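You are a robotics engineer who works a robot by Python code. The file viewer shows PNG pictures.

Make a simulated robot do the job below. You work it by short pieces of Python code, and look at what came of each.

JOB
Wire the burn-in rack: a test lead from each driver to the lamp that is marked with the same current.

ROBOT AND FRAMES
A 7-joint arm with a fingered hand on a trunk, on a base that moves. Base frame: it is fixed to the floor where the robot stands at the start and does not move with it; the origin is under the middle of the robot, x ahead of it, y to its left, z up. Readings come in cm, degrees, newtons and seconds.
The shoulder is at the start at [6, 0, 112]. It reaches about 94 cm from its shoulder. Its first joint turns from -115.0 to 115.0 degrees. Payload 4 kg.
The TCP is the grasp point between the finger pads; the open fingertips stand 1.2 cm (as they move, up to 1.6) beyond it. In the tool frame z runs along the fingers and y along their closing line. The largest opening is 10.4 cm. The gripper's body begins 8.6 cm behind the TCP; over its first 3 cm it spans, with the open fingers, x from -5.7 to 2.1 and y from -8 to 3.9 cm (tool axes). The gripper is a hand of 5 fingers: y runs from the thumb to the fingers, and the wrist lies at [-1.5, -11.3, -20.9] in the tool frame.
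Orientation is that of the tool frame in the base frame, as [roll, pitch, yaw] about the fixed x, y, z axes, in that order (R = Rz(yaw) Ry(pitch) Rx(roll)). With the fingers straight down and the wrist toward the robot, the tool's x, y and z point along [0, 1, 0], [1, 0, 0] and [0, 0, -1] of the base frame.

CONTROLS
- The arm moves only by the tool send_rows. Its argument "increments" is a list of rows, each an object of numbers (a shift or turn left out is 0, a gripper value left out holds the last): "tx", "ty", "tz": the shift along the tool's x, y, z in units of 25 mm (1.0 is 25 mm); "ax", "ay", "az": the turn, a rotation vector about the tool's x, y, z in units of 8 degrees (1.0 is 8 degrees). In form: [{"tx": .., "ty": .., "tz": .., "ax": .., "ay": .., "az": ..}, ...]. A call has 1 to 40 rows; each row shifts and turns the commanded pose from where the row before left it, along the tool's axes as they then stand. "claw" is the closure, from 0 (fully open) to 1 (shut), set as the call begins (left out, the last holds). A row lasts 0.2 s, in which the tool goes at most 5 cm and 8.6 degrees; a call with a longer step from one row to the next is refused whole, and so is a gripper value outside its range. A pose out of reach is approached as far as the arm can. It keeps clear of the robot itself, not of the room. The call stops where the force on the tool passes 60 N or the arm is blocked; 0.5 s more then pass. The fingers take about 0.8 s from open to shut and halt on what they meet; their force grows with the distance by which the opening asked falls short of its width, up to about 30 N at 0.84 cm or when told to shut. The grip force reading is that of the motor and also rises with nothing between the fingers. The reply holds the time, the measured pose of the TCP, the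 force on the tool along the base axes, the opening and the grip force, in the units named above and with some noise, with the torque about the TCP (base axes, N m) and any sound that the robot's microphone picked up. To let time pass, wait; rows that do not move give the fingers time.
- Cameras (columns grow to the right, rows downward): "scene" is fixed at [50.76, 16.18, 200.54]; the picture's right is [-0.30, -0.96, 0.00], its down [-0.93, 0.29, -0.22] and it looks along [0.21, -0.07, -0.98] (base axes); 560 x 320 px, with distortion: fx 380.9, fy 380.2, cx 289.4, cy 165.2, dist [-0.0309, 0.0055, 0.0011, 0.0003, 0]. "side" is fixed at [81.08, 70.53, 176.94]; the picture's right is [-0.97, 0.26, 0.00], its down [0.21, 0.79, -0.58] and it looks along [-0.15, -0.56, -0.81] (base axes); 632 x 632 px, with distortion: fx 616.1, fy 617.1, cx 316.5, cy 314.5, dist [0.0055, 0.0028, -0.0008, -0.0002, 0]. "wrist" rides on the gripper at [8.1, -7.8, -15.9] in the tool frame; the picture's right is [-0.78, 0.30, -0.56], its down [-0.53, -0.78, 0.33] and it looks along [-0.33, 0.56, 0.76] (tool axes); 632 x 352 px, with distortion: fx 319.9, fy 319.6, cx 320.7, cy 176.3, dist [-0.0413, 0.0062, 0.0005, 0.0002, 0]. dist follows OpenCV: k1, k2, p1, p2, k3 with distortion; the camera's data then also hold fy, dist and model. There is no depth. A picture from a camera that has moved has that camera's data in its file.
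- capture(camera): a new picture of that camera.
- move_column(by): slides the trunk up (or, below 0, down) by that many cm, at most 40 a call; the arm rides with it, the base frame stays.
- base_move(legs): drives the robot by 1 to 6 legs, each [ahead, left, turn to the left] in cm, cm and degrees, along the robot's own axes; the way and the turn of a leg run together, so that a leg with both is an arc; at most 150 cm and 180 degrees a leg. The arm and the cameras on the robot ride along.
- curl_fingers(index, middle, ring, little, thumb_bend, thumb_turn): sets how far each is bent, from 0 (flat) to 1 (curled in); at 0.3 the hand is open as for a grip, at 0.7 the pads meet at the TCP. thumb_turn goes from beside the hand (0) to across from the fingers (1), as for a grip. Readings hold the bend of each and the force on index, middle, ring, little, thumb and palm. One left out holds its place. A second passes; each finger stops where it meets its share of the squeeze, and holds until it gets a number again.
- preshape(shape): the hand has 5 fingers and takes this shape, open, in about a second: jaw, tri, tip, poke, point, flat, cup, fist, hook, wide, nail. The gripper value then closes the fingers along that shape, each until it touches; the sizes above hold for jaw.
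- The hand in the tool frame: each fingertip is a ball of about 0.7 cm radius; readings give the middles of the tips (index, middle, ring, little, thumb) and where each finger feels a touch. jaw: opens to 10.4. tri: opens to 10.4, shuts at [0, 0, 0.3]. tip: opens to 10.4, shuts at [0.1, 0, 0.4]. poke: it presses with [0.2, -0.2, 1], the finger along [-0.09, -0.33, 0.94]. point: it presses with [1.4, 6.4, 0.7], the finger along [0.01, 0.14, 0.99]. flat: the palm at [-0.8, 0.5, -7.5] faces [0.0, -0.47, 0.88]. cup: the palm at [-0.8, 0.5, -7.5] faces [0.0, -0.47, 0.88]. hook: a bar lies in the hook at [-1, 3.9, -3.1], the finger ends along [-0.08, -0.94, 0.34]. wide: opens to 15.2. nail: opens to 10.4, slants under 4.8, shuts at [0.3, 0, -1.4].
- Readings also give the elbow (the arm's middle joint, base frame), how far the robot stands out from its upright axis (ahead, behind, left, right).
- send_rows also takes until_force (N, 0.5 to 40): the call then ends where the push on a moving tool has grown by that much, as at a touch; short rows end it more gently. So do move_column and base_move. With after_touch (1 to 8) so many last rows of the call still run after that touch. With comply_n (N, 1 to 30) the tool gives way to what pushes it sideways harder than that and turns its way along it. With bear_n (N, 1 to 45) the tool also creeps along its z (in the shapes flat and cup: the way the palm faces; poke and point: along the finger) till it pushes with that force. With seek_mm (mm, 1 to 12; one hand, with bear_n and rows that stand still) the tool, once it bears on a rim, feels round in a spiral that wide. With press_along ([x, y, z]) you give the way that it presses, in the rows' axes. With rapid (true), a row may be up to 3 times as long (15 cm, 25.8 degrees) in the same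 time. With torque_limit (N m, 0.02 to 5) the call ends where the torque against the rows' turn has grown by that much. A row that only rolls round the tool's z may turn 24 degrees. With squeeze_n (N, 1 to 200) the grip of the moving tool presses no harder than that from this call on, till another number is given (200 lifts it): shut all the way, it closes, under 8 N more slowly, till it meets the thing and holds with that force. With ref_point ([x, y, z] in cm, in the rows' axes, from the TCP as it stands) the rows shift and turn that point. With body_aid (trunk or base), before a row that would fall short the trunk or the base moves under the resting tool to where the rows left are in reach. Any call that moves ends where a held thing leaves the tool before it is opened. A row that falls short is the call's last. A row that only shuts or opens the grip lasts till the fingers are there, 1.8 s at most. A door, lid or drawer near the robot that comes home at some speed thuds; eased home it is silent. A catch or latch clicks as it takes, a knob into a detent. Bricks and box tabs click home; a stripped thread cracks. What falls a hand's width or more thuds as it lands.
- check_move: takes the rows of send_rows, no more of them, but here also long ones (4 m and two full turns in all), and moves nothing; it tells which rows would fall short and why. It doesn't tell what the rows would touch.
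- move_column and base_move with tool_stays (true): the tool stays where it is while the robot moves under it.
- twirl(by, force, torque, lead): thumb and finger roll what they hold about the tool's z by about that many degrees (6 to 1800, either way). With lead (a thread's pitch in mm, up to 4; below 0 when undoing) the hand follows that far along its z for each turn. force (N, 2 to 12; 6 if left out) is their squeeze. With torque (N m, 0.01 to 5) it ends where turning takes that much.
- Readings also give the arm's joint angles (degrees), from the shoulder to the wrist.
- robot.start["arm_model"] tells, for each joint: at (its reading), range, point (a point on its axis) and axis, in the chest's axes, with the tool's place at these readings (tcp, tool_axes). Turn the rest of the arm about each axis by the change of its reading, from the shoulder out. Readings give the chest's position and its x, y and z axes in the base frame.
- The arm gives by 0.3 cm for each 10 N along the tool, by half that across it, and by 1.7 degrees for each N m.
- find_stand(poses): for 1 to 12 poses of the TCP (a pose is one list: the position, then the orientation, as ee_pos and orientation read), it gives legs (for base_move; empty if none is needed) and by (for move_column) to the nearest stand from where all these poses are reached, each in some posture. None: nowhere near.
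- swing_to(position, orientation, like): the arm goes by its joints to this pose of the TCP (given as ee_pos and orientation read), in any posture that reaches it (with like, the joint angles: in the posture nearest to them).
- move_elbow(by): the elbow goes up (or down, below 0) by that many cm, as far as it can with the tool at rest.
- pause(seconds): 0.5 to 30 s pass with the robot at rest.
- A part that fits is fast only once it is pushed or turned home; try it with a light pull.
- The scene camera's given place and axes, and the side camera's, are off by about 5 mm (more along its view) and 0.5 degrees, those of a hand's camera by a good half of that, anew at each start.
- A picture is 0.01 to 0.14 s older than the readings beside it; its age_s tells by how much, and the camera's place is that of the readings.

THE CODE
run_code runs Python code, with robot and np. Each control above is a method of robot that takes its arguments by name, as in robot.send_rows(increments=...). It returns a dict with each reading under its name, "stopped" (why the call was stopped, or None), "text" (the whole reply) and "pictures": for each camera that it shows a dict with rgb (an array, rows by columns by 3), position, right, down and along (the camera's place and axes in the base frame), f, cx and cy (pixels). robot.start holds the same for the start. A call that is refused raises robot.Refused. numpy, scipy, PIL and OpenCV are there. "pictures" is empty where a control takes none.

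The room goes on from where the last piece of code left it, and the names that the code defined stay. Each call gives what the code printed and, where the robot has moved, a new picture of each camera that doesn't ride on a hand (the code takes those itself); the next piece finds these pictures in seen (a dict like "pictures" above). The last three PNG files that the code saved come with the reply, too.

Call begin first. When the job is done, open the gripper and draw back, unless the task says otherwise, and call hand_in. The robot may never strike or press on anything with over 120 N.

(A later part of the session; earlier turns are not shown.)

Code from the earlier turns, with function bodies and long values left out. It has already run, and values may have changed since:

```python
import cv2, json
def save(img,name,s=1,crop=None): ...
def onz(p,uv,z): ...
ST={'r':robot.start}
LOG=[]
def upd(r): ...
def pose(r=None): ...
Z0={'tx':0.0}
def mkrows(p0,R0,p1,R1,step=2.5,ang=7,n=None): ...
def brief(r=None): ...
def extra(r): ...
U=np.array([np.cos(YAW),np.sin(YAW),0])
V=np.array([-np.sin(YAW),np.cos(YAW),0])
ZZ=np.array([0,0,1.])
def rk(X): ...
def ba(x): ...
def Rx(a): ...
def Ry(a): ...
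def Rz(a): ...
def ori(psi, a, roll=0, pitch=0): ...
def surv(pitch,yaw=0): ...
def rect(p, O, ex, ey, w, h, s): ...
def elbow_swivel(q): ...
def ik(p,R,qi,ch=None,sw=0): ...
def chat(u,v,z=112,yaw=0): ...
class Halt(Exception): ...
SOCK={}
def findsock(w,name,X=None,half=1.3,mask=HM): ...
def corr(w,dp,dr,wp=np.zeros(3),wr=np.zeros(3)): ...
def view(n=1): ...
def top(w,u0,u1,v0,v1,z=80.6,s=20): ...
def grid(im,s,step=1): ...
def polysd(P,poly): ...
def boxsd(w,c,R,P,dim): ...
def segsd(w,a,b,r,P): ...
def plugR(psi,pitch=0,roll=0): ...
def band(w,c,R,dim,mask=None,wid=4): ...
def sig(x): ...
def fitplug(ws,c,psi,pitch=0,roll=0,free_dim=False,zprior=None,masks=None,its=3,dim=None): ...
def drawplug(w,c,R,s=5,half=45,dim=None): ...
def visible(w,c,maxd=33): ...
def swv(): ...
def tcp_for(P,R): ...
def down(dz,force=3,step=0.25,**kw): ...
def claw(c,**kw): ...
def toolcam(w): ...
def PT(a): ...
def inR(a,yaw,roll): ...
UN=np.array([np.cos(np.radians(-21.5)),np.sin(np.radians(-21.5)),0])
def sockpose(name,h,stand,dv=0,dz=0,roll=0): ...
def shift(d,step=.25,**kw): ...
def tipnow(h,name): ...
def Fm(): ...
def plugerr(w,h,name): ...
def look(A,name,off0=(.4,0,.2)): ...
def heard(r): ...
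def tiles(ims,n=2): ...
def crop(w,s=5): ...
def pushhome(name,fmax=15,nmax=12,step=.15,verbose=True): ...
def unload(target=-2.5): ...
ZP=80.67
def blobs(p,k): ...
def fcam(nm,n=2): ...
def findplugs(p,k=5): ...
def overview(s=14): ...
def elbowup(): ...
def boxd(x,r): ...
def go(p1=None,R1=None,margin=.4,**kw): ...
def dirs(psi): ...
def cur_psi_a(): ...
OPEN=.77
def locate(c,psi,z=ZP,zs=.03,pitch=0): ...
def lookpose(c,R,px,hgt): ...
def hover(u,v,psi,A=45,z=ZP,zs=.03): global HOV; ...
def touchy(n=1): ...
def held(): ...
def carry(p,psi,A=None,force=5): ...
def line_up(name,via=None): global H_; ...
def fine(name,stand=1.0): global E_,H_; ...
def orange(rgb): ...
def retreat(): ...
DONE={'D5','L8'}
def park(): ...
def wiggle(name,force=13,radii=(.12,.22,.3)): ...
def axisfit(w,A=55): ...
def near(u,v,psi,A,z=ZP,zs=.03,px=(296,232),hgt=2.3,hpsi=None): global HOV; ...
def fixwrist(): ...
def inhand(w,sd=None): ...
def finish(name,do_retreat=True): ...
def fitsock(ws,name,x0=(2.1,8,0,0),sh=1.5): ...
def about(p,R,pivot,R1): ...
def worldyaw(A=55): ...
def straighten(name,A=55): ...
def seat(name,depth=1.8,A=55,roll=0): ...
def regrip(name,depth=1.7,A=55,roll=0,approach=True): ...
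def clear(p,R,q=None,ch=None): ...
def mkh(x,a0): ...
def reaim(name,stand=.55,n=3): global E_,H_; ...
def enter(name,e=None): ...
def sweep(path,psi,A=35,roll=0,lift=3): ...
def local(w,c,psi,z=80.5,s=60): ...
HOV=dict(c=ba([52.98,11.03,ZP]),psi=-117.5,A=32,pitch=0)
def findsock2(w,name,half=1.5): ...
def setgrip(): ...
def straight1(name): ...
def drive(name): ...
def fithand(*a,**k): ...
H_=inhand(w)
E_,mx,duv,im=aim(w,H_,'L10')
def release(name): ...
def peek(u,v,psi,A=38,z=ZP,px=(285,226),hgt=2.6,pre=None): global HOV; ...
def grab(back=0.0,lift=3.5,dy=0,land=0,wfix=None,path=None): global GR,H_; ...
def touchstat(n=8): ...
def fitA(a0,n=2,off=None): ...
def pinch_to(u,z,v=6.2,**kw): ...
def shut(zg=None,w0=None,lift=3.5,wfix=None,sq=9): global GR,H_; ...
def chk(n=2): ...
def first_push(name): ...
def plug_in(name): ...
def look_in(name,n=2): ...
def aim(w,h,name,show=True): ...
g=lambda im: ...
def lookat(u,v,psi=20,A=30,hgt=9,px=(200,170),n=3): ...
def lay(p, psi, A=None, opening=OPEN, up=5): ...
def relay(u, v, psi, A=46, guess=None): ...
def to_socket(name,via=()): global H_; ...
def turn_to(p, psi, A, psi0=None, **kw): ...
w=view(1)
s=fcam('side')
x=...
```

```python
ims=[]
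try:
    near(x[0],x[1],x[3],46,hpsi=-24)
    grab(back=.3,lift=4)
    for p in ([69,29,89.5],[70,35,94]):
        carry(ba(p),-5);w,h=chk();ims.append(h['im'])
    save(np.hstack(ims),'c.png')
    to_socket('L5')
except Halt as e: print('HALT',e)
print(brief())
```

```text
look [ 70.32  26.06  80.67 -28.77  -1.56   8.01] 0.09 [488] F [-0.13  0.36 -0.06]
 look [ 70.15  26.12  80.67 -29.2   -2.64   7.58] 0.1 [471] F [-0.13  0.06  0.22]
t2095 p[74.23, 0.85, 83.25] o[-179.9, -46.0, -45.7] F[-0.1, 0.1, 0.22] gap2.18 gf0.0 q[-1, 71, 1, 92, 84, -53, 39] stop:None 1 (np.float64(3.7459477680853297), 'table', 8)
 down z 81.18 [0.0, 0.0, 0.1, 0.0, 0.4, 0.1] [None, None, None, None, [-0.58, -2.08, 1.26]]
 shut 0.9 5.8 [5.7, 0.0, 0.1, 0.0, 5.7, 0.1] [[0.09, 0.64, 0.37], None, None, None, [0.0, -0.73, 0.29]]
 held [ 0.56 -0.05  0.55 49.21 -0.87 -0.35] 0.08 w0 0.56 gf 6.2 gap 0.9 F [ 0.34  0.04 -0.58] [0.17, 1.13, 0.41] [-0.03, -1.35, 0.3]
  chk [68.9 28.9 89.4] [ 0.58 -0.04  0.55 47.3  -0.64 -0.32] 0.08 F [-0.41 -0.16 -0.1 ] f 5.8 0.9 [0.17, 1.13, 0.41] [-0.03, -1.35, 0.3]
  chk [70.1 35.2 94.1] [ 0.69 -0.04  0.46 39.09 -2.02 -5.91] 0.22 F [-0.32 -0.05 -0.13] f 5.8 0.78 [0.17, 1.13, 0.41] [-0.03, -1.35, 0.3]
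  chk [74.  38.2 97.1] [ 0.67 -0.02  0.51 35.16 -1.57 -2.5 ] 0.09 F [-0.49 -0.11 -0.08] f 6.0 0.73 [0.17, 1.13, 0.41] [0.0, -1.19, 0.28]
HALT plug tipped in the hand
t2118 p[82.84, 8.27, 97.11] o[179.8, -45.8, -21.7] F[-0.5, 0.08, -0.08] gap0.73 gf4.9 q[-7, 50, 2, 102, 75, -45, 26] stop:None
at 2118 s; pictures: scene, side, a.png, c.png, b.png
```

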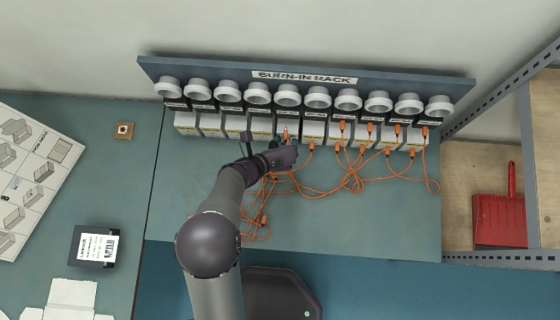

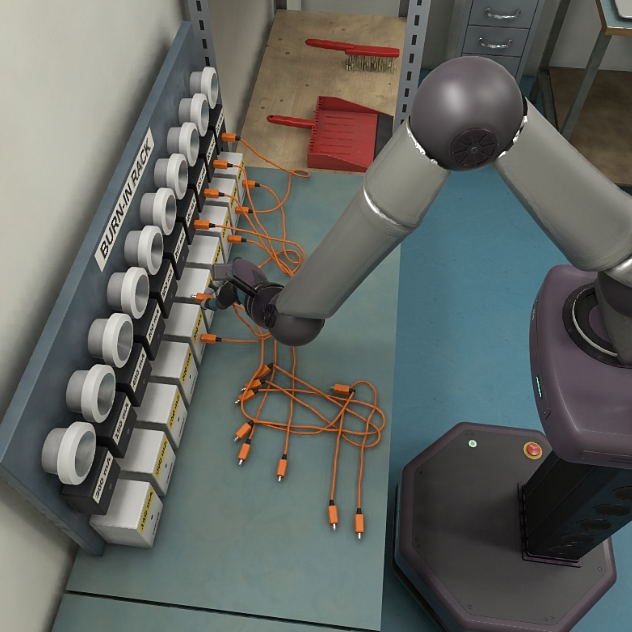

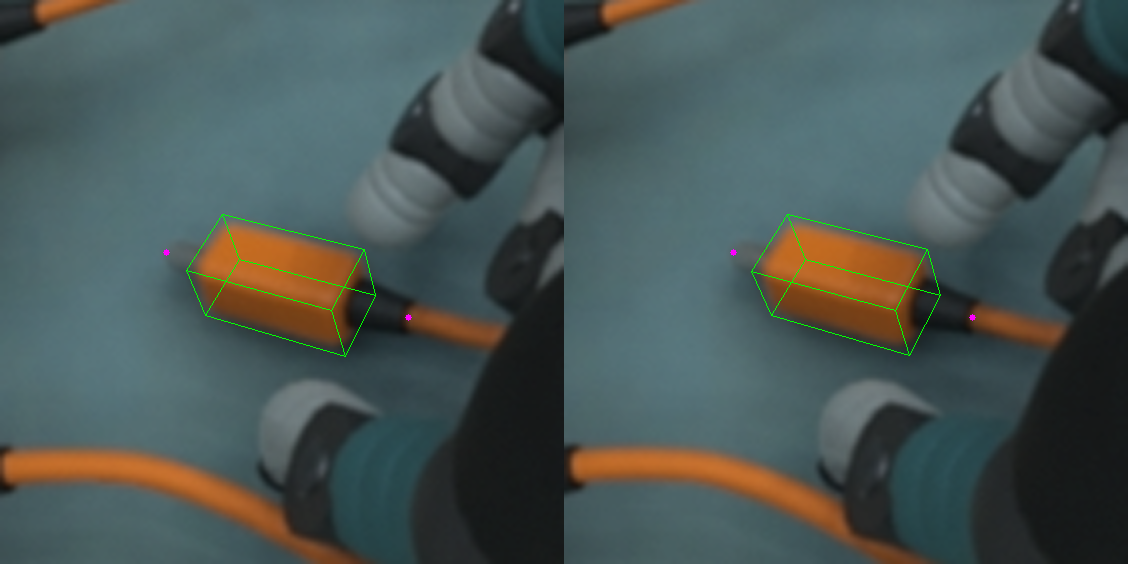

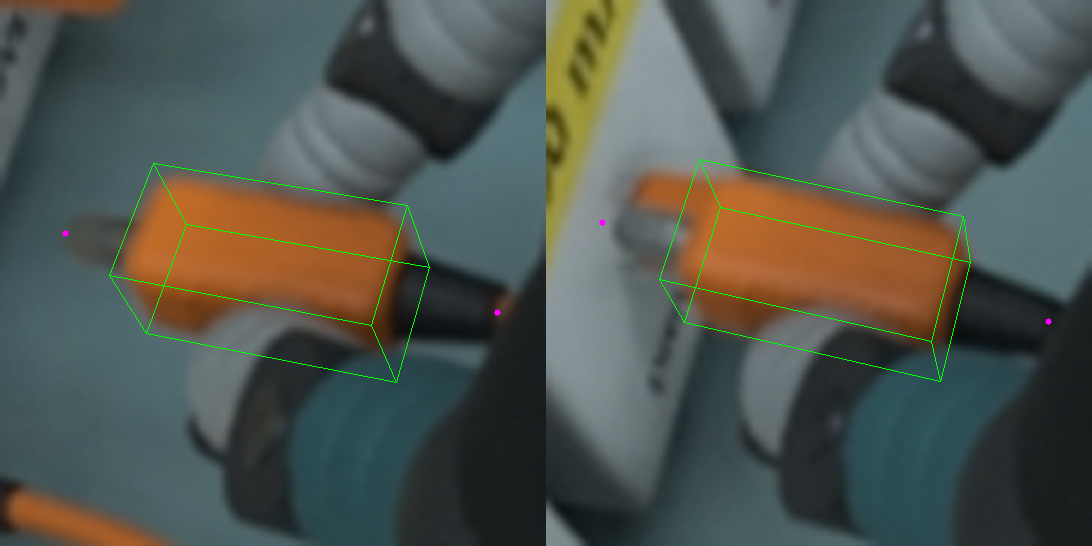

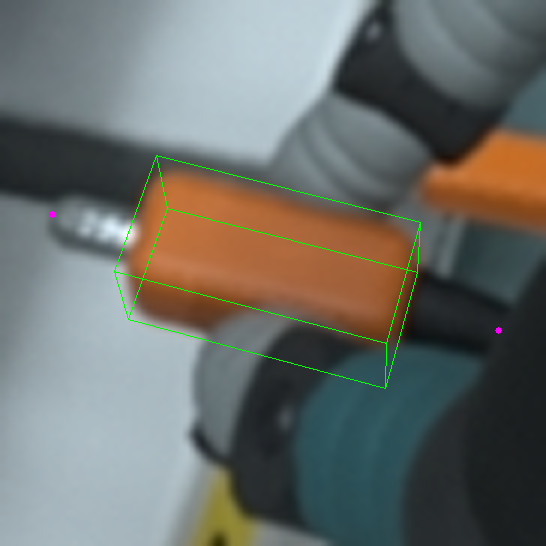

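```python
try:
    GR['A']=35;GR['w']=.52;GR.pop('best',None)
    fine('L5')
    if H_['rms']<.15 and H_['x'][3]>28:
        GR['A']=H_['x'][3]
        im0=reaim('L5');depth,F=enter('L5');w,h=look_in('L5',2)
        g=lambda im:(255*(im/255.)**.55).astype(np.uint8)
        save(np.hstack([im0,cv2.resize(g(crop(w,6)),(630,420))]),'b.png')
except Halt as e: print('HALT',e)
```

```text
b [ 0.54 -0.06  0.52 34.89 -1.59 -3.7 ] 0.08
 c [ 0.55 -0.06  0.52 33.33 -1.1  -3.27] 0.09 aim [ 1.02  0.01 -0.02] 0.97 [-1.24  1.29] F [-0.26 -0.13  0.14] t2122 p[85.02, 7.38, 97.1] o[180.0, -34.7, -22.7] F[-0.29, -0.02, 0.14] gap0.73 gf5.8 q[-3, 52, 6, 92, 95, -45, -2] stop:None 4
  reaim [ 0.6  -0.13 -0.19] side 0.05 0.95
  reaim [ 0.56 -0.03  0.03] side 0.04 0.95
 enter depth 0.46 [0.61 0.06 0.02] F [-3.67 -0.12 -0.75] [] 
 in [ 0.14  0.07  0.48 29.62 -2.75 -4.5 ] 0.26 centre [-2.13 -0.25 -0.05] yaw 1.5 pitch 5.1 tcp [-2.29 -0.18  0.43] F [-3.52  0.   -1.02] f 11.4
at 2128 s; pictures: scene, side, a.png, w.png, b.png
```

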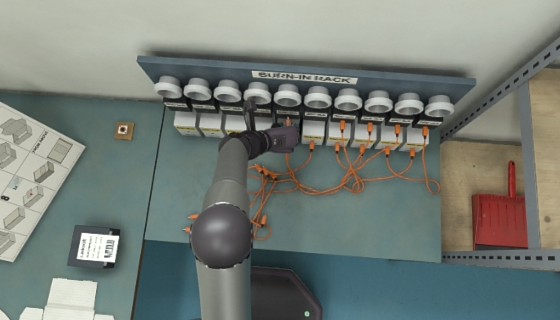

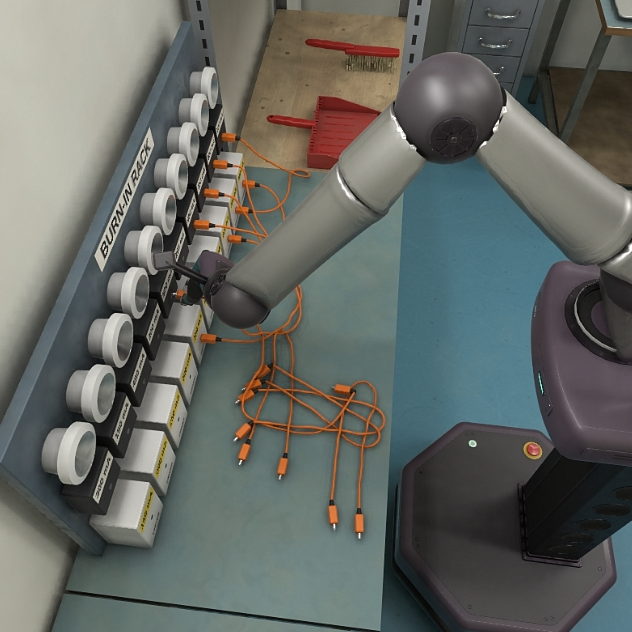

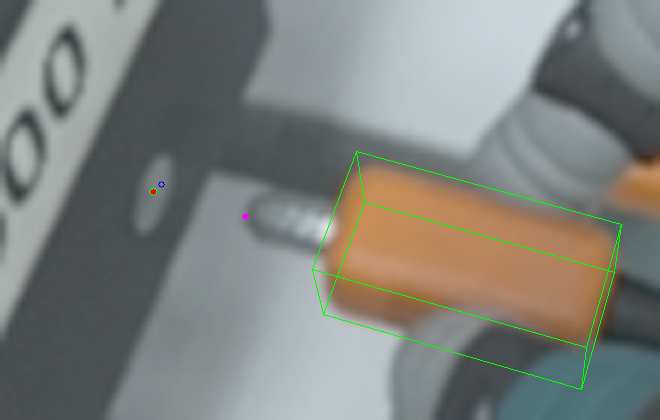

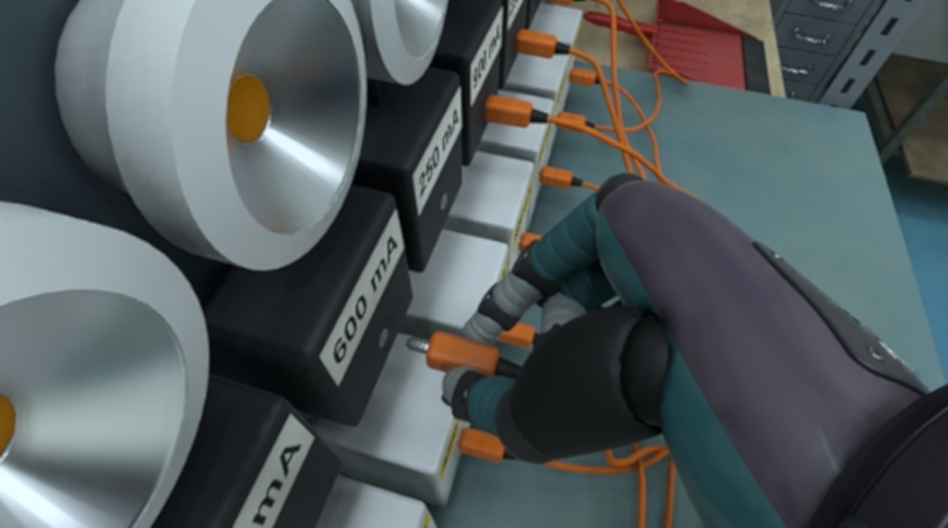

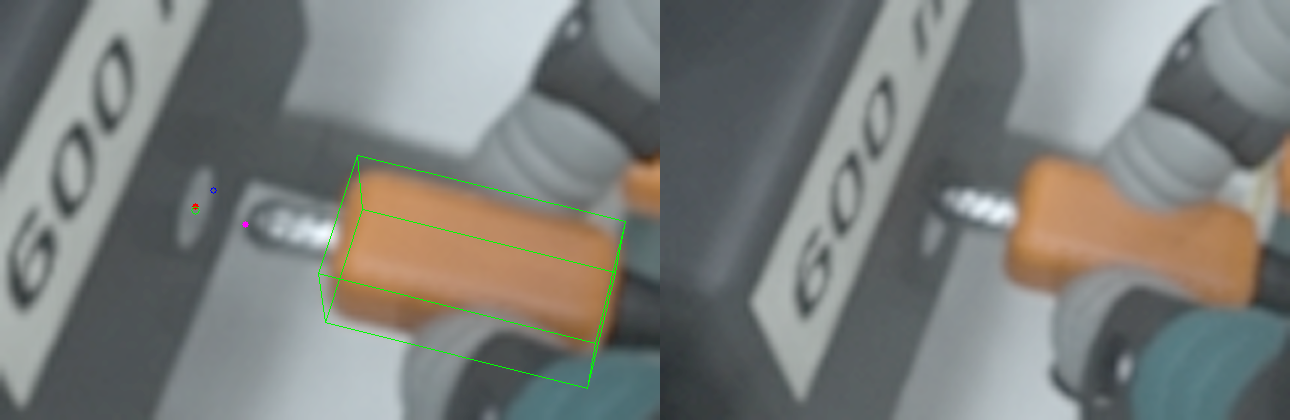

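```python
shift(-UN*1.0,step=.3)
for i in (1,2,3,4,5,6): SOCK['L%d'%i]=SOCK['L%d'%i]-ZZ*.17+U*.08
upd(robot.send_rows(increments=[Z0]*2,claw=1.0,squeeze_n=10))
w,h=fitA(28);save(h['im'],'c.png');print(ST['r']['fingertips'],ST['r']['finger_gap'])
```

```text
fit 13 [ 0.17 -0.02  0.37 23.56  1.58 -6.46] 0.191 c [ 0.08 -0.02  0.39] tip [79.47 37.94 97.06] F [ 0.   -0.19 -0.34] 3.5
[[0.12, 0.89, 0.37], [-0.82, -0.3, -5.68], [-2.44, -0.49, -6.35], [-3.66, -0.58, -6.9], [0.06, -1.12, 0.23]] 0.85
at 2130 s; pictures: scene, side, c.png
```

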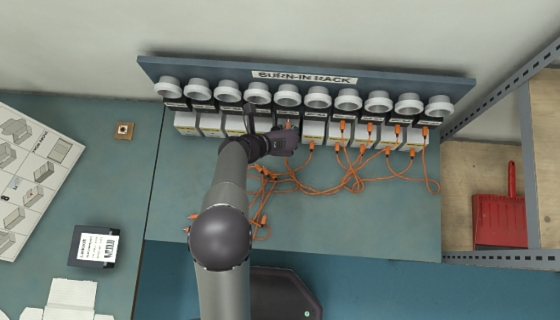

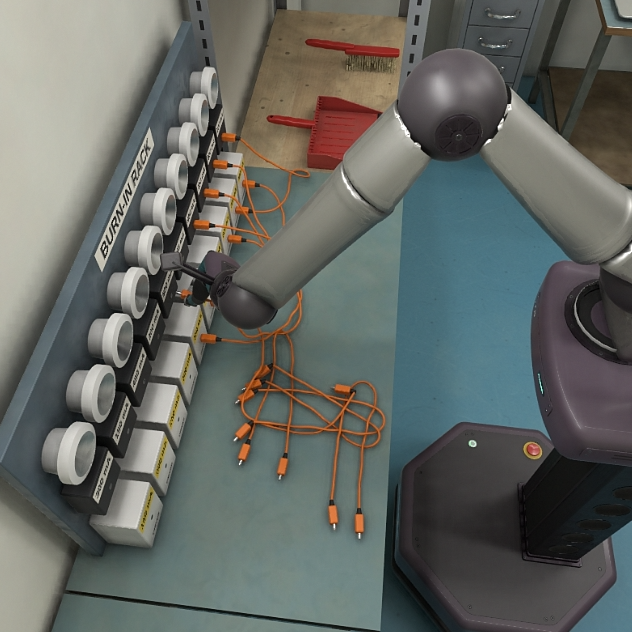

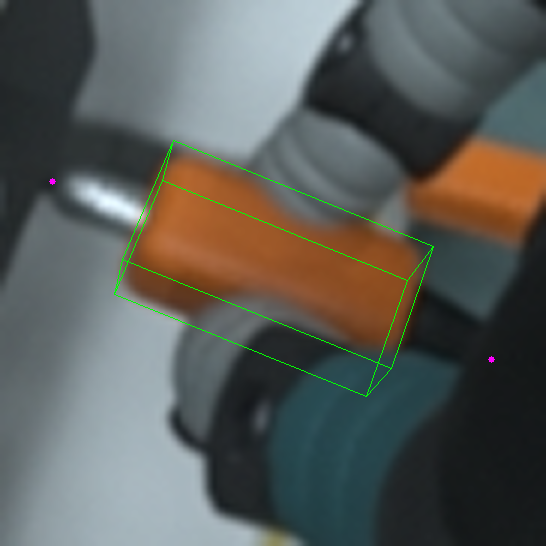

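```python
try:
    R=ori(-3,35)
    go(ba([73,37,95]),R,fix=False,quiet=True,step=.8,until_force=5);print(ST['r']['finger forces'],ST['r']['finger_gap'])
    go(ba([69,30,88.5]),ori(-12,35),fix=False,quiet=True,step=1,until_force=5);print(ST['r']['finger forces'],ST['r']['finger_gap'])
    go(ba([69.3,26.6,84]),ori(-20,35),fix=False,quiet=True,step=1,until_force=5);print(ST['r']['finger forces'],ST['r']['finger_gap'])
    GR['A']=35
    if ST['r']['finger_gap']>.2:
        r=down(pose()[0][2]-81.15,force=2,step=.25);print(r['ee_pos'][2],r['stopped'])
        claw(OPEN,squeeze_n=8);shift(ZZ*2.2,step=.7)
except Halt as e: print('HALT',e)
w=view(2);save(w,'w.png',1.5);print(brief(),[heard(l) for l in LOG[-10:]])
```

```text
[4.1, 0.0, 0.0, 0.1, 4.1, 0.0] 0.58
[4.0, 0.0, 0.0, 0.0, 4.0, 0.0] 0.38
[4.2, 0.0, 0.0, 0.0, 4.0, 0.1] 0.38
81.3 None
t2146 p[74.33, -0.92, 83.34] o[179.7, -35.0, -41.7] F[-0.38, 0.26, 0.28] gap2.36 gf0.1 q[2, 69, -1, 89, 91, -45, 20] stop:None [[], [], [], [], [], [], [], [], [], []]
at 2146 s; pictures: scene, side, w.png
```

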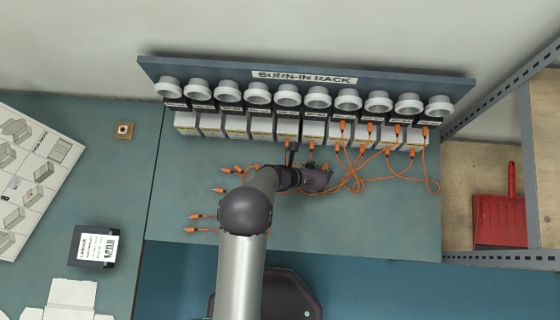

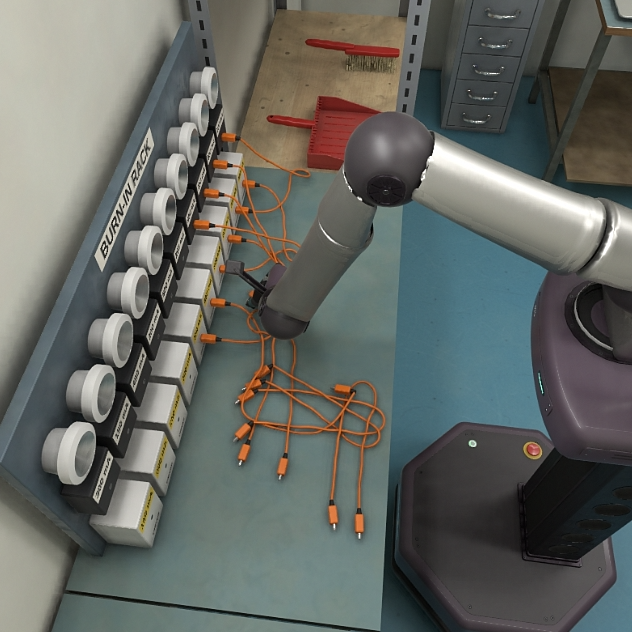

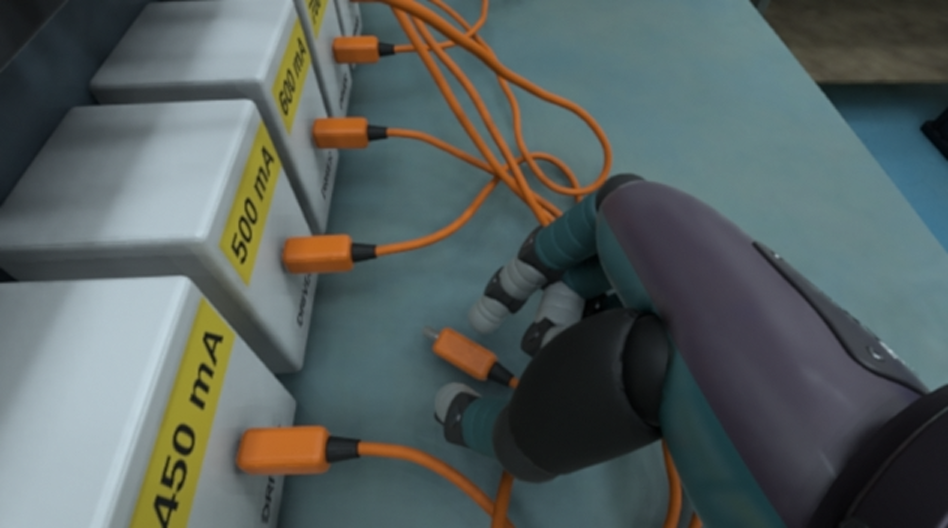

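```python
def refind(u,v,psi,w=None):
    w=w or view(2);best=None
    for dp in (0,-20,20):
        x,e,n=fitplug([w],ba([u,v,ZP]),psi+dp,zprior=(ZP,.03),its=4)
        if best is None or e<best[1]-.01: best=(x,e,n)
    x,e,n=best;print(' lies',x[:6],round(e,2),n);return x
def grab2(back=.3,sq=9,lift=3.5,dy=0):
    grab(path=[(-back,dy)]*3);return shut(sq=sq,lift=lift)
ims=[]
try:
    c=rk(onz(w,np.array([463,355])/1.5,ZP));x=refind(c[0],c[1],-38,w)
    near(x[0],x[1],x[3],48,hpsi=x[3]+3)
    grab2(back=.5,sq=13,lift=4)
    carry(ba([69,31,90.5]),-5);carry(ba([74,38.2,96.9]),0)
    w,h=chk();save(h['im'],'c.png')
    if h['rms']<.15 and h['x'][3]>30:
        GR['A']=h['x'][3];GR.pop('best',None);fine('L5')
except Halt as e: print('HALT',e)
print(brief())
```

```text
lies [ 69.67  25.39  80.66 -34.93   0.27 -17.69] 0.16 [450]
 look [ 69.42  25.84  80.67 -36.72  -0.28 -15.04] 0.15 [536] F [0.52 0.08 0.08]
 look [ 69.15  26.17  80.67 -40.33  -0.51 -13.6 ] 0.14 [506] F [ 0.13 -0.07 -0.26]
t2150 p[73.55, 1.24, 83.21] o[-179.9, -48.1, -53.8] F[0.1, -0.11, -0.26] gap2.35 gf0.0 q[-5, 74, -1, 87, 94, -56, 39] stop:None -1 (np.float64(3.412452642020426), 'table', 8)
 down z 81.44 [0.2, 0.0, 0.0, 0.0, 0.1, 0.0] None
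 at [68.48 26.59 81.51] [0.2, 0.0, 0.1, 0.1, 0.0, 0.0]
 shut 0.0 7.5 [0.0, 0.0, 0.0, 0.0, 0.0, 0.1] None
HALT t2162 p[73.52, -0.53, 82.27] o[-179.9, -48.2, -53.3] F[-0.2, -0.7, -0.3] gap0.00 gf10.4 q[-3, 76, -2, 85, 92, -54, 40] stop:stopped in row 3: the held thing left the tool; the commanded pose is now the measured one stopped in row 3: the held thing left the tool; the commanded pose is now the measured one
t2162 p[73.52, -0.53, 82.27] o[-179.9, -48.2, -53.3] F[-0.2, -0.7, -0.3] gap0.00 gf10.4 q[-3, 76, -2, 85, 92, -54, 40] stop:stopped in row 3: the held thing left the tool; the commanded pose is now the measured one
at 2162 s; pictures: scene, side, a.png, w.png
```

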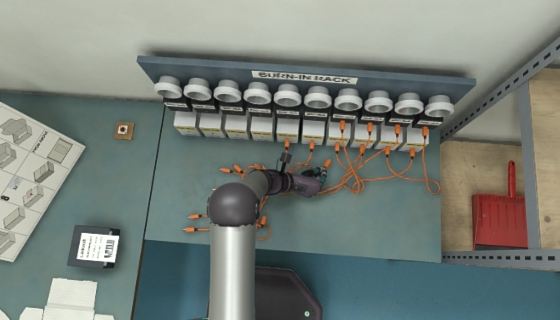

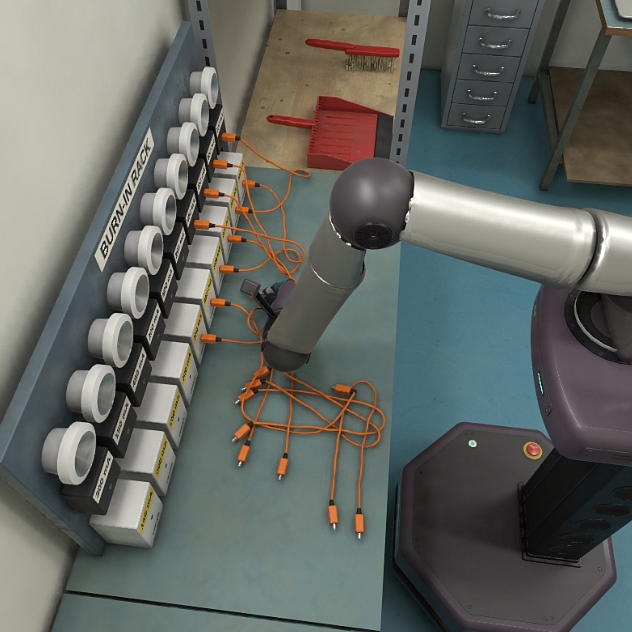

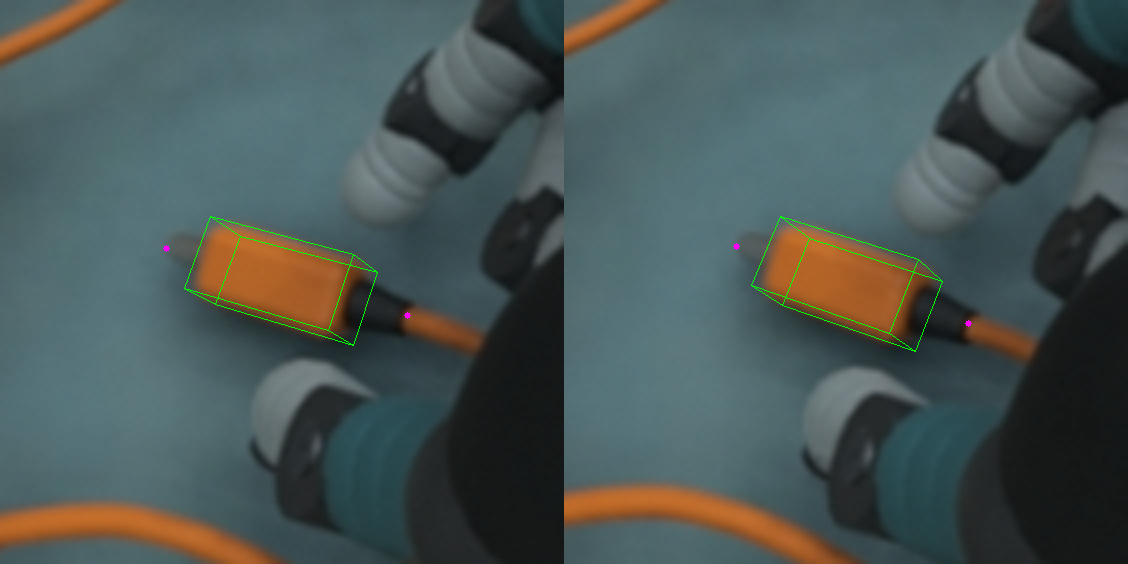

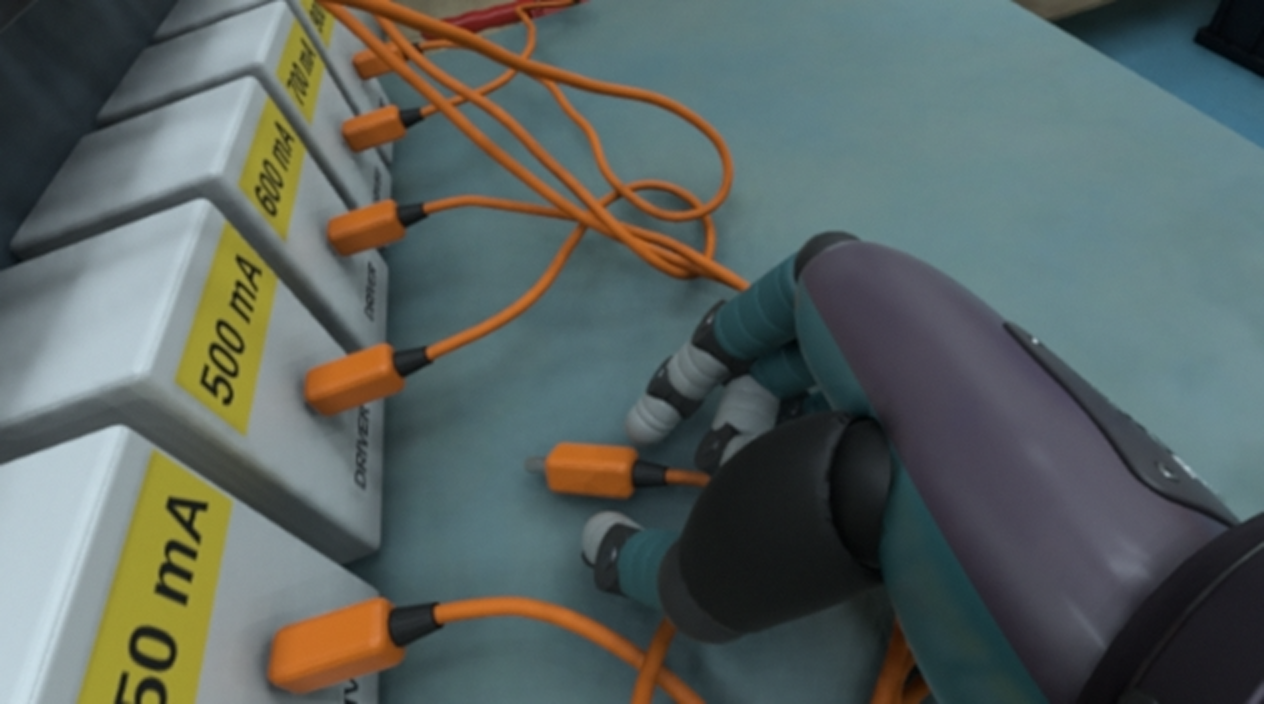

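```python
claw(OPEN,squeeze_n=8);shift(ZZ*1.0,step=.5)
def blobplug(w,px=(290,235),rad=70):
    # nearest plug-sized orange blob to a pixel
    o=(orange(w['rgb'])>.5).astype(np.uint8)
    o=cv2.morphologyEx(o,cv2.MORPH_OPEN,cv2.getStructuringElement(cv2.MORPH_ELLIPSE,(13,13)))
    n,lab,st,cen=cv2.connectedComponentsWithStats(o);best=None
    for i in range(1,n):
        d=np.linalg.norm(cen[i]-px)
        if st[i,4]>250 and d<rad and (best is None or d<best[0]): best=(d,i)
    if best is None: return None
    ys,xs=np.nonzero(lab==best[1]);W=np.array([rk(onz(w,np.array(q,float),ZP))[:2] for q in zip(xs[::7],ys[::7])])
    ev,evec=np.linalg.eigh(np.cov(W.T));d=evec[:,1];ps=np.degrees(np.arctan2(d[1],d[0]));hp=cur_psi_a()
    ps=hp+((ps-hp+90)%180-90);return W.mean(0)[0],W.mean(0)[1],ps
w=view(2);save(w,'w.png',1.5);b=blobplug(w);print(b,brief())
if b: x=refind(*b,w=w);save(drawplug(w,ba(x[:3]),plugR(*x[3:6]),s=4,half=70),'a.png')
```

```text
(np.float64(71.1128955892331), np.float64(24.868993466029952), np.float64(-35.79708548269765)) t2164 p[73.54, -0.65, 83.14] o[-179.9, -48.2, -53.3] F[0.17, 0.34, 0.47] gap2.39 gf0.0 q[-3, 74, -2, 86, 93, -54, 39] stop:None
 lies [ 70.99  24.96  80.66 -33.68  -2.    -3.09] 0.12 [458]
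at 2164 s; pictures: scene, side, w.png, a.png
```

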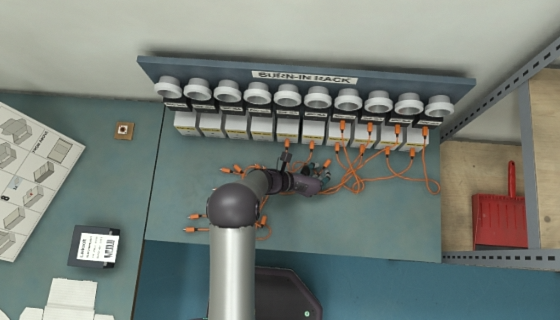

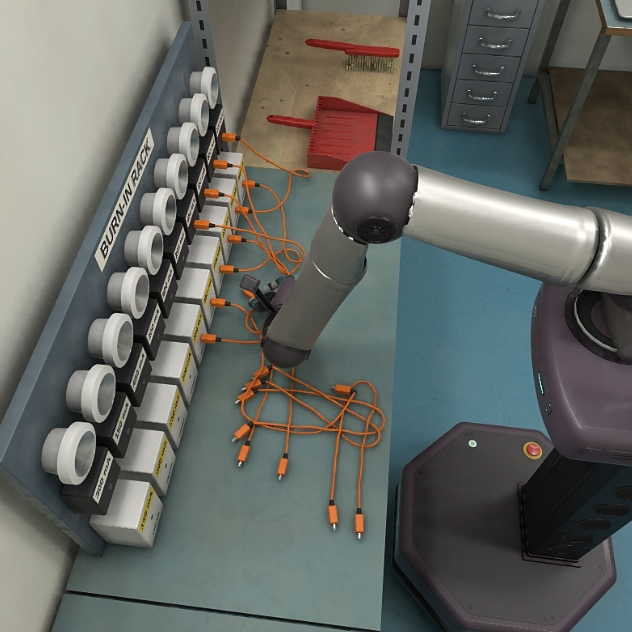

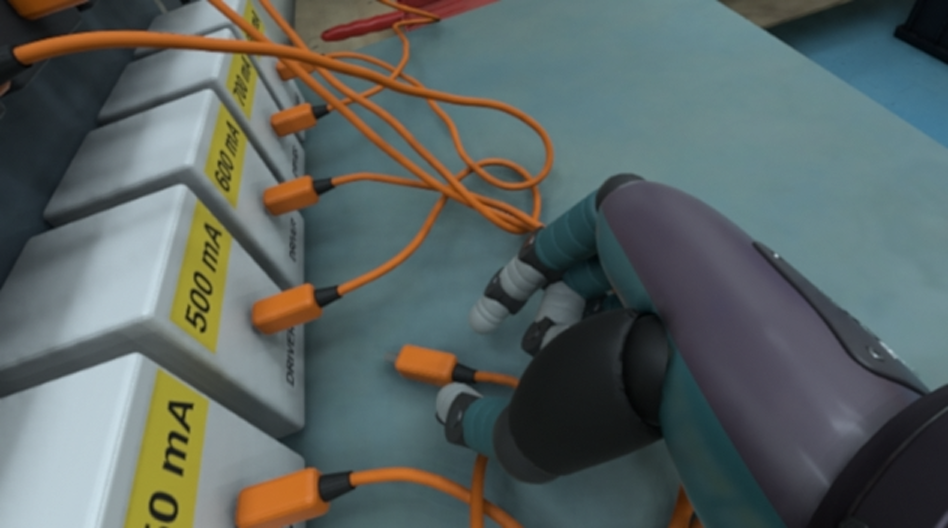

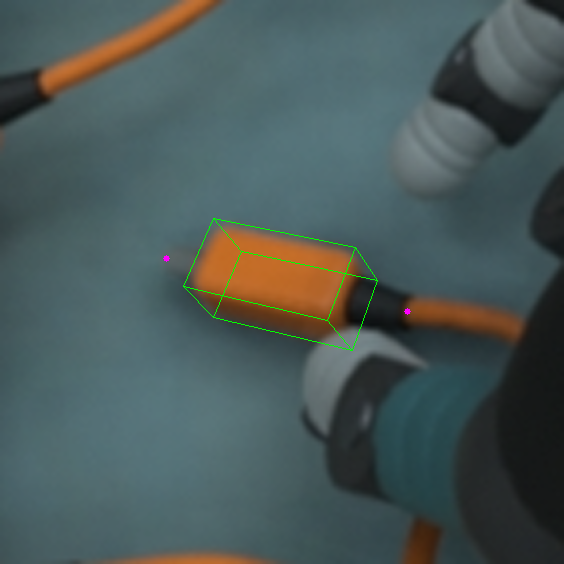

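```python
def settle(back=.3,dy=0,zt=.48):
    # at the bottom: sink to the table, find the plug between the fingers, correct the hand's place
    c,psi,A=HOV['c'],HOV['psi'],HOV['A'];R=ori(psi,A);d,y=dirs(psi)
    for k in range(3):
        r=upd(robot.pause(seconds=.5));dz=r['ee_pos'][2]-(c[2]+zt)
        if dz>.1 and max(r['finger forces'])<.5: r=down(dz,force=3,step=.12)
        w=view(2);x,e,n=fitplug([w],c,psi,pitch=HOV.get('pitch',0),zprior=(c[2],.03),its=4)
        err=tcp_for(ba(x[:3])-d*back+y*dy,R)-pose()[0];ed,ey=err@d,err@y
        print('  bottom z %.2f'%pose()[0][2],x[:6],round(e,2),'err %.2f %.2f'%(ed,ey),ST['r']['finger forces'])
        if e>.22 or abs(ed)>2 or abs(ey)>1.2: save(w,'w.png',2);raise Halt('plug not seen well at the bottom')
        c=ba(x[:3]);HOV['c']=c
        if abs(ed)<.2 and abs(ey)<.25: break
        shift(d*ed+y*ey,step=.25,until_force=4)
    if pose()[0][2]>c[2]+.78: save(w,'w.png',2);raise Halt('too high')
    return w
def grab3(back=.3,sq=9,lift=3.5,path=None):
    grab(path=path or [(-back,0)]*3);w0=settle(back);return shut(w0=w0,sq=sq,lift=lift)
try:
    near(x[0],x[1],x[3],46,hpsi=x[3]+3)
    grab3(back=.4,sq=13,lift=3)
    carry(ba([68,27,87]),-15);carry(ba([69,32,91]),-5);carry(ba([74,38.2,96.9]),0)
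    w,h=chk();save(h['im'],'c.png')
    if h['rms']<.15 and h['x'][3]>30:
        GR['A']=h['x'][3];GR.pop('best',None);fine('L5')
except Halt as e: print('HALT',e)
print(brief())
```

```text
look [ 70.96  25.05  80.66 -36.87  -2.4   -3.11] 0.13 [488] F [ 0.03  0.08 -0.07]
 look [ 71.01  24.94  80.67 -36.64  -1.57  -1.82] 0.12 [484] F [-0.21 -0.39  0.05]
t2167 p[74.74, -0.22, 83.12] o[179.9, -45.7, -52.3] F[-0.34, -0.28, 0.05] gap2.39 gf0.0 q[-2, 74, -1, 84, 95, -54, 34] stop:None -1 (np.float64(3.6624814759436077), 'table', 8)
 down z 81.21 [0.6, 0.0, 0.0, 0.0, 1.4, 0.0] [[-0.51, 1.96, 1.08], None, None, None, [-0.52, -2.19, 1.07]]
 at [70.39 25.35 81.27] [0.8, 0.1, 0.0, 0.0, 2.1, 0.0]
  bottom z 81.14 [ 71.07  24.86  80.66 -36.44  -3.3   -2.14] 0.12 err 0.06 0.12 [0.0, 0.0, 0.0, 0.1, 3.2, 0.0]
 shut 0.86 5.5 [6.6, 0.1, 0.0, 0.0, 7.5, 0.0] [[0.07, 0.62, 0.44], None, None, None, [0.03, -0.93, 0.46]]
 held [ 0.87 -0.15  0.54 46.48 -2.23 -3.52] 0.08 w0 0.53 gf 5.6 gap 0.75 F [ 0.11  0.08 -0.78] [0.15, 1.09, 0.37] [0.02, -1.34, 0.26]
  chk [73.8 38.2 96.9] [ 0.88 -0.07  0.58 45.07 -3.22 -3.87] 0.08 F [-0.04  0.19 -0.42] f 5.9 1.0 [0.15, 1.09, 0.37] [-0.01, -1.24, 0.18]
 b [ 0.86 -0.09  0.55 45.35 -2.96 -4.2 ] 0.08
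 c [ 0.86 -0.11  0.54 44.66 -3.08 -4.53] 0.09 aim [ 1.09 -0.02 -0.05] 0.95 [-1.73 -0.15] F [ 0.01 -0.2  -0.45] t2193 p[84.62, 7.37, 96.93] o[-179.7, -45.3, -24.7] F[-0.06, -0.19, -0.45] gap0.95 gf5.6 q[-10, 54, -2, 96, 82, -43, 23] stop:None -2
t2193 p[84.62, 7.37, 96.93] o[-179.7, -45.3, -24.7] F[-0.06, -0.19, -0.45] gap0.95 gf5.6 q[-10, 54, -2, 96, 82, -43, 23] stop:None
at 2193 s; pictures: scene, side, c.png, a.png, w.png
```

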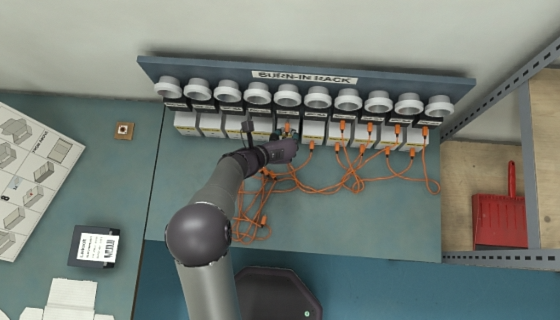

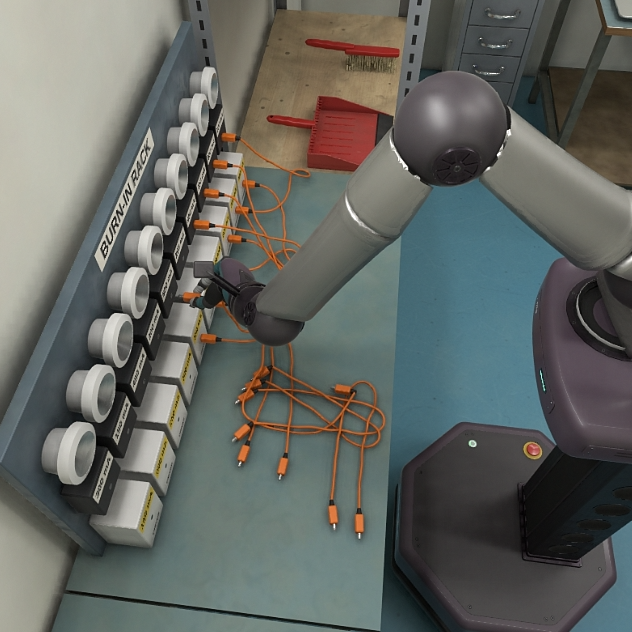

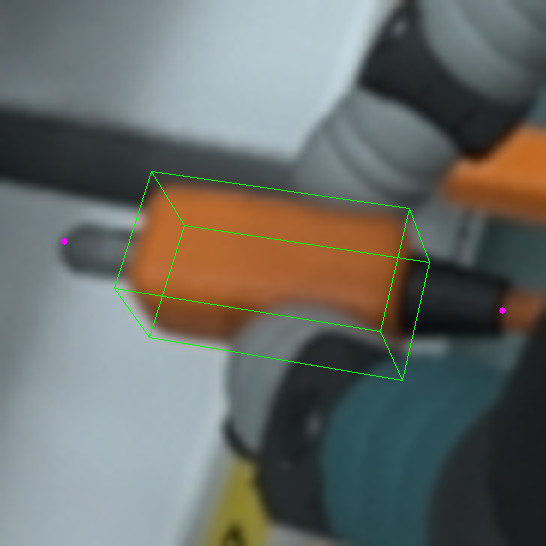

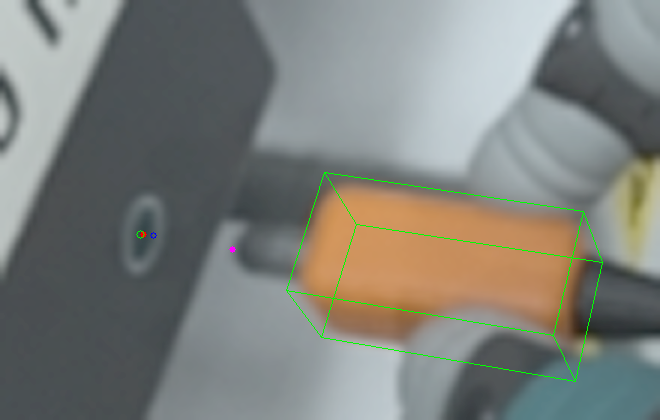

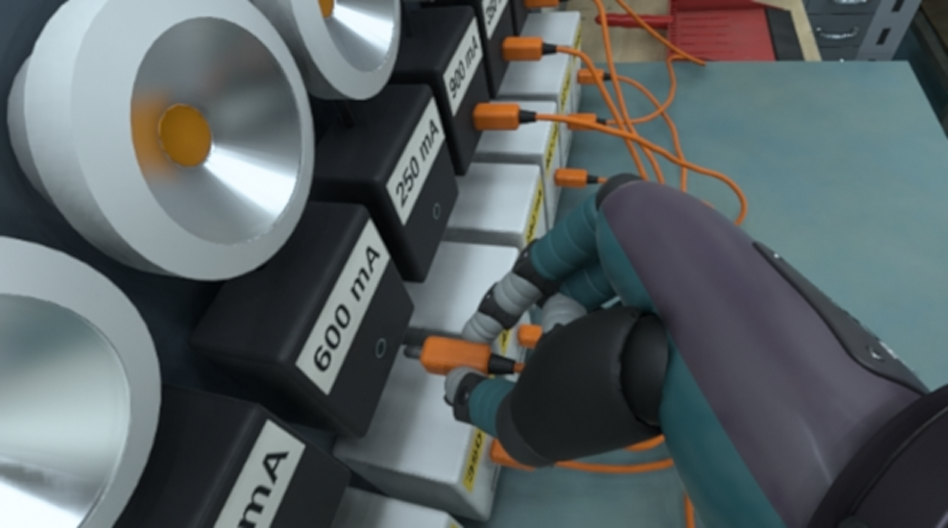

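```python
def enter(name,e=None,extra=.42,force=2.8):
    e=E_ if e is None else e
    t0=tipnow(H_,name)
    lat=(V*e[1]+ZZ*e[2])*(np.hypot(e[1],e[2])>.16)*.7
    if np.linalg.norm(lat)>0: shift(lat)
    r=shift(UN*(e[0]+extra),step=.15,until_force=force);hs=heard(r)
    F=Fm();t=tipnow(H_,name);depth=t[0]-t0[0]-e[0]
    print(' enter depth %.2f'%depth,t,'F',F,hs,'stopped' if r['stopped'] else '')
    return depth,F
gam=lambda im:(255*(im/255.)**.55).astype(np.uint8)
def try_enter(name):
    im0=reaim(name);depth,F=enter(name);w,h=look_in(name,2)
    im=crop(w,6);im=gam(im) if name[0]=='L' else im
    save(np.hstack([im0,cv2.resize(im,(630,420))]),'b.png');return h
h=try_enter('L5')
```

```text
reaim [ 0.46 -0.02  0.01] side 0.02 0.89
 enter depth 0.07 [ 0.25  0.06 -0.03] F [-1.2  -0.26 -0.46] [] 
 in [ 0.8  -0.2   0.53 43.39 -1.68 -3.77] 0.08 centre [-2.21  0.06 -0.05] yaw -1.3 pitch 1.9 tcp [-3.02 -0.1   0.48] F [-1.11 -0.04 -0.31] f 4.5
at 2197 s; pictures: scene, side, b.png
```

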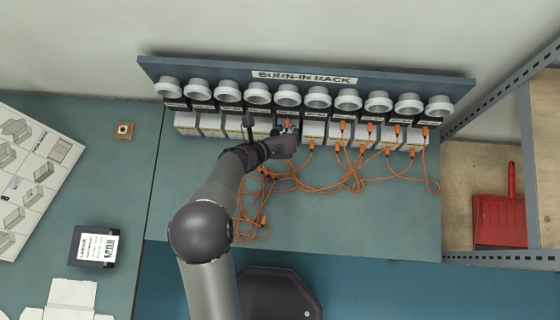

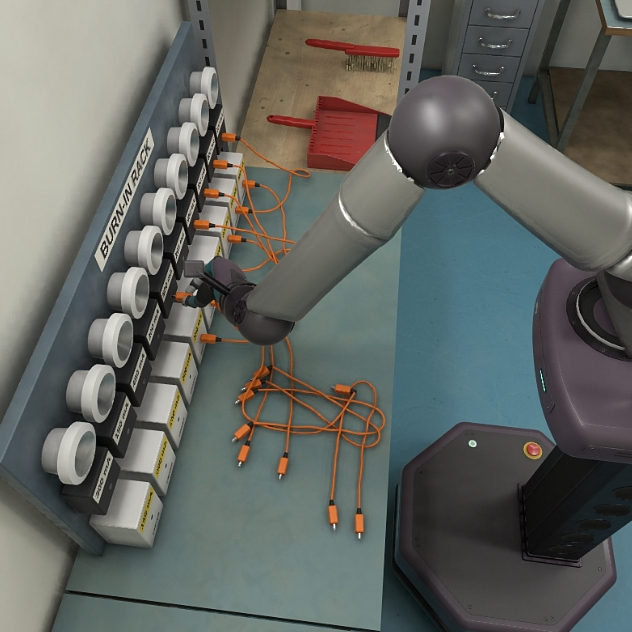

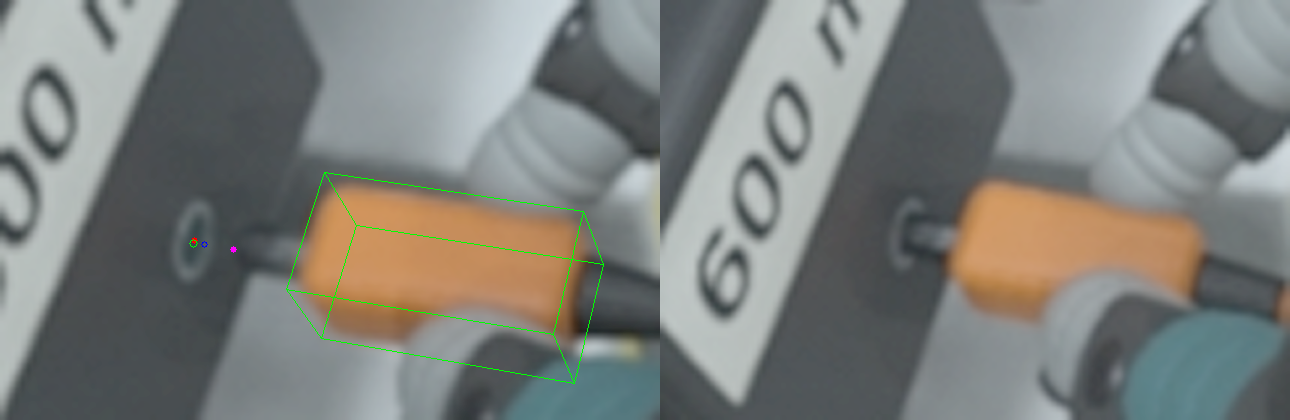

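```python
def go_home(name):
    shift(UN*.3,step=.1,until_force=3)
    upd(robot.send_rows(increments=[Z0]*3,claw=1.0,squeeze_n=15));setgrip()
    snap,F=pushhome(name,fmax=8,nmax=7);w,h=look_in(name)
    if snap or drive(name):
        if snap: pushhome(name,fmax=10,nmax=3)
        print(name,'SNAP');release(name);return True
    print(name,'no snap, still holding');return False
try: go_home('L5')
except Halt as e: print('HALT',e)
```

```text
grip raised [19.7, 0.0, 0.0, 0.1, 18.2, 0.1]
 push [(-3.5, -0.7, -0.4, -2.69), (-5.0, -1.1, 0.3, -2.67), (-6.2, -1.0, -0.4, -2.6), (-8.3, -0.3, 0.6, -2.45)]
 in [ 0.64 -0.22  0.5  41.85 -4.43 -3.54] 0.1 centre [-1.8  -0.17 -0.03] yaw 1.4 pitch 3.4 tcp [-2.45 -0.36  0.47] F [-7.67 -0.36  0.8 ] f 14.7
 wiggle 0.1 [-7.35  0.64  0.6 ] [-2.27 -0.22  0.53] [] None
   [ 0.68 -0.21  0.5  39.05 -3.97  0.03] 0.1 centre [-1.59 -0.06  0.01] yaw -0.4 pitch 3.3 [-8.    0.39  0.82] 22.3 [-0.03 -0.93  0.25]
 wiggle 0.1 [-12.61   0.06   1.5 ] [-1.93 -0.2   0.59] ['heard: snap'] None
   [ 0.57 -0.22  0.48 40.75 -4.35 -1.21] 0.11 centre [-1.37 -0.02  0.08] yaw -0.1 pitch 1.6 [-13.11   0.56   1.79] 22.4 [-0.03 -0.93  0.25]
L5 SNAP
at 2229 s; pictures: scene, side, b.png, c.png
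```

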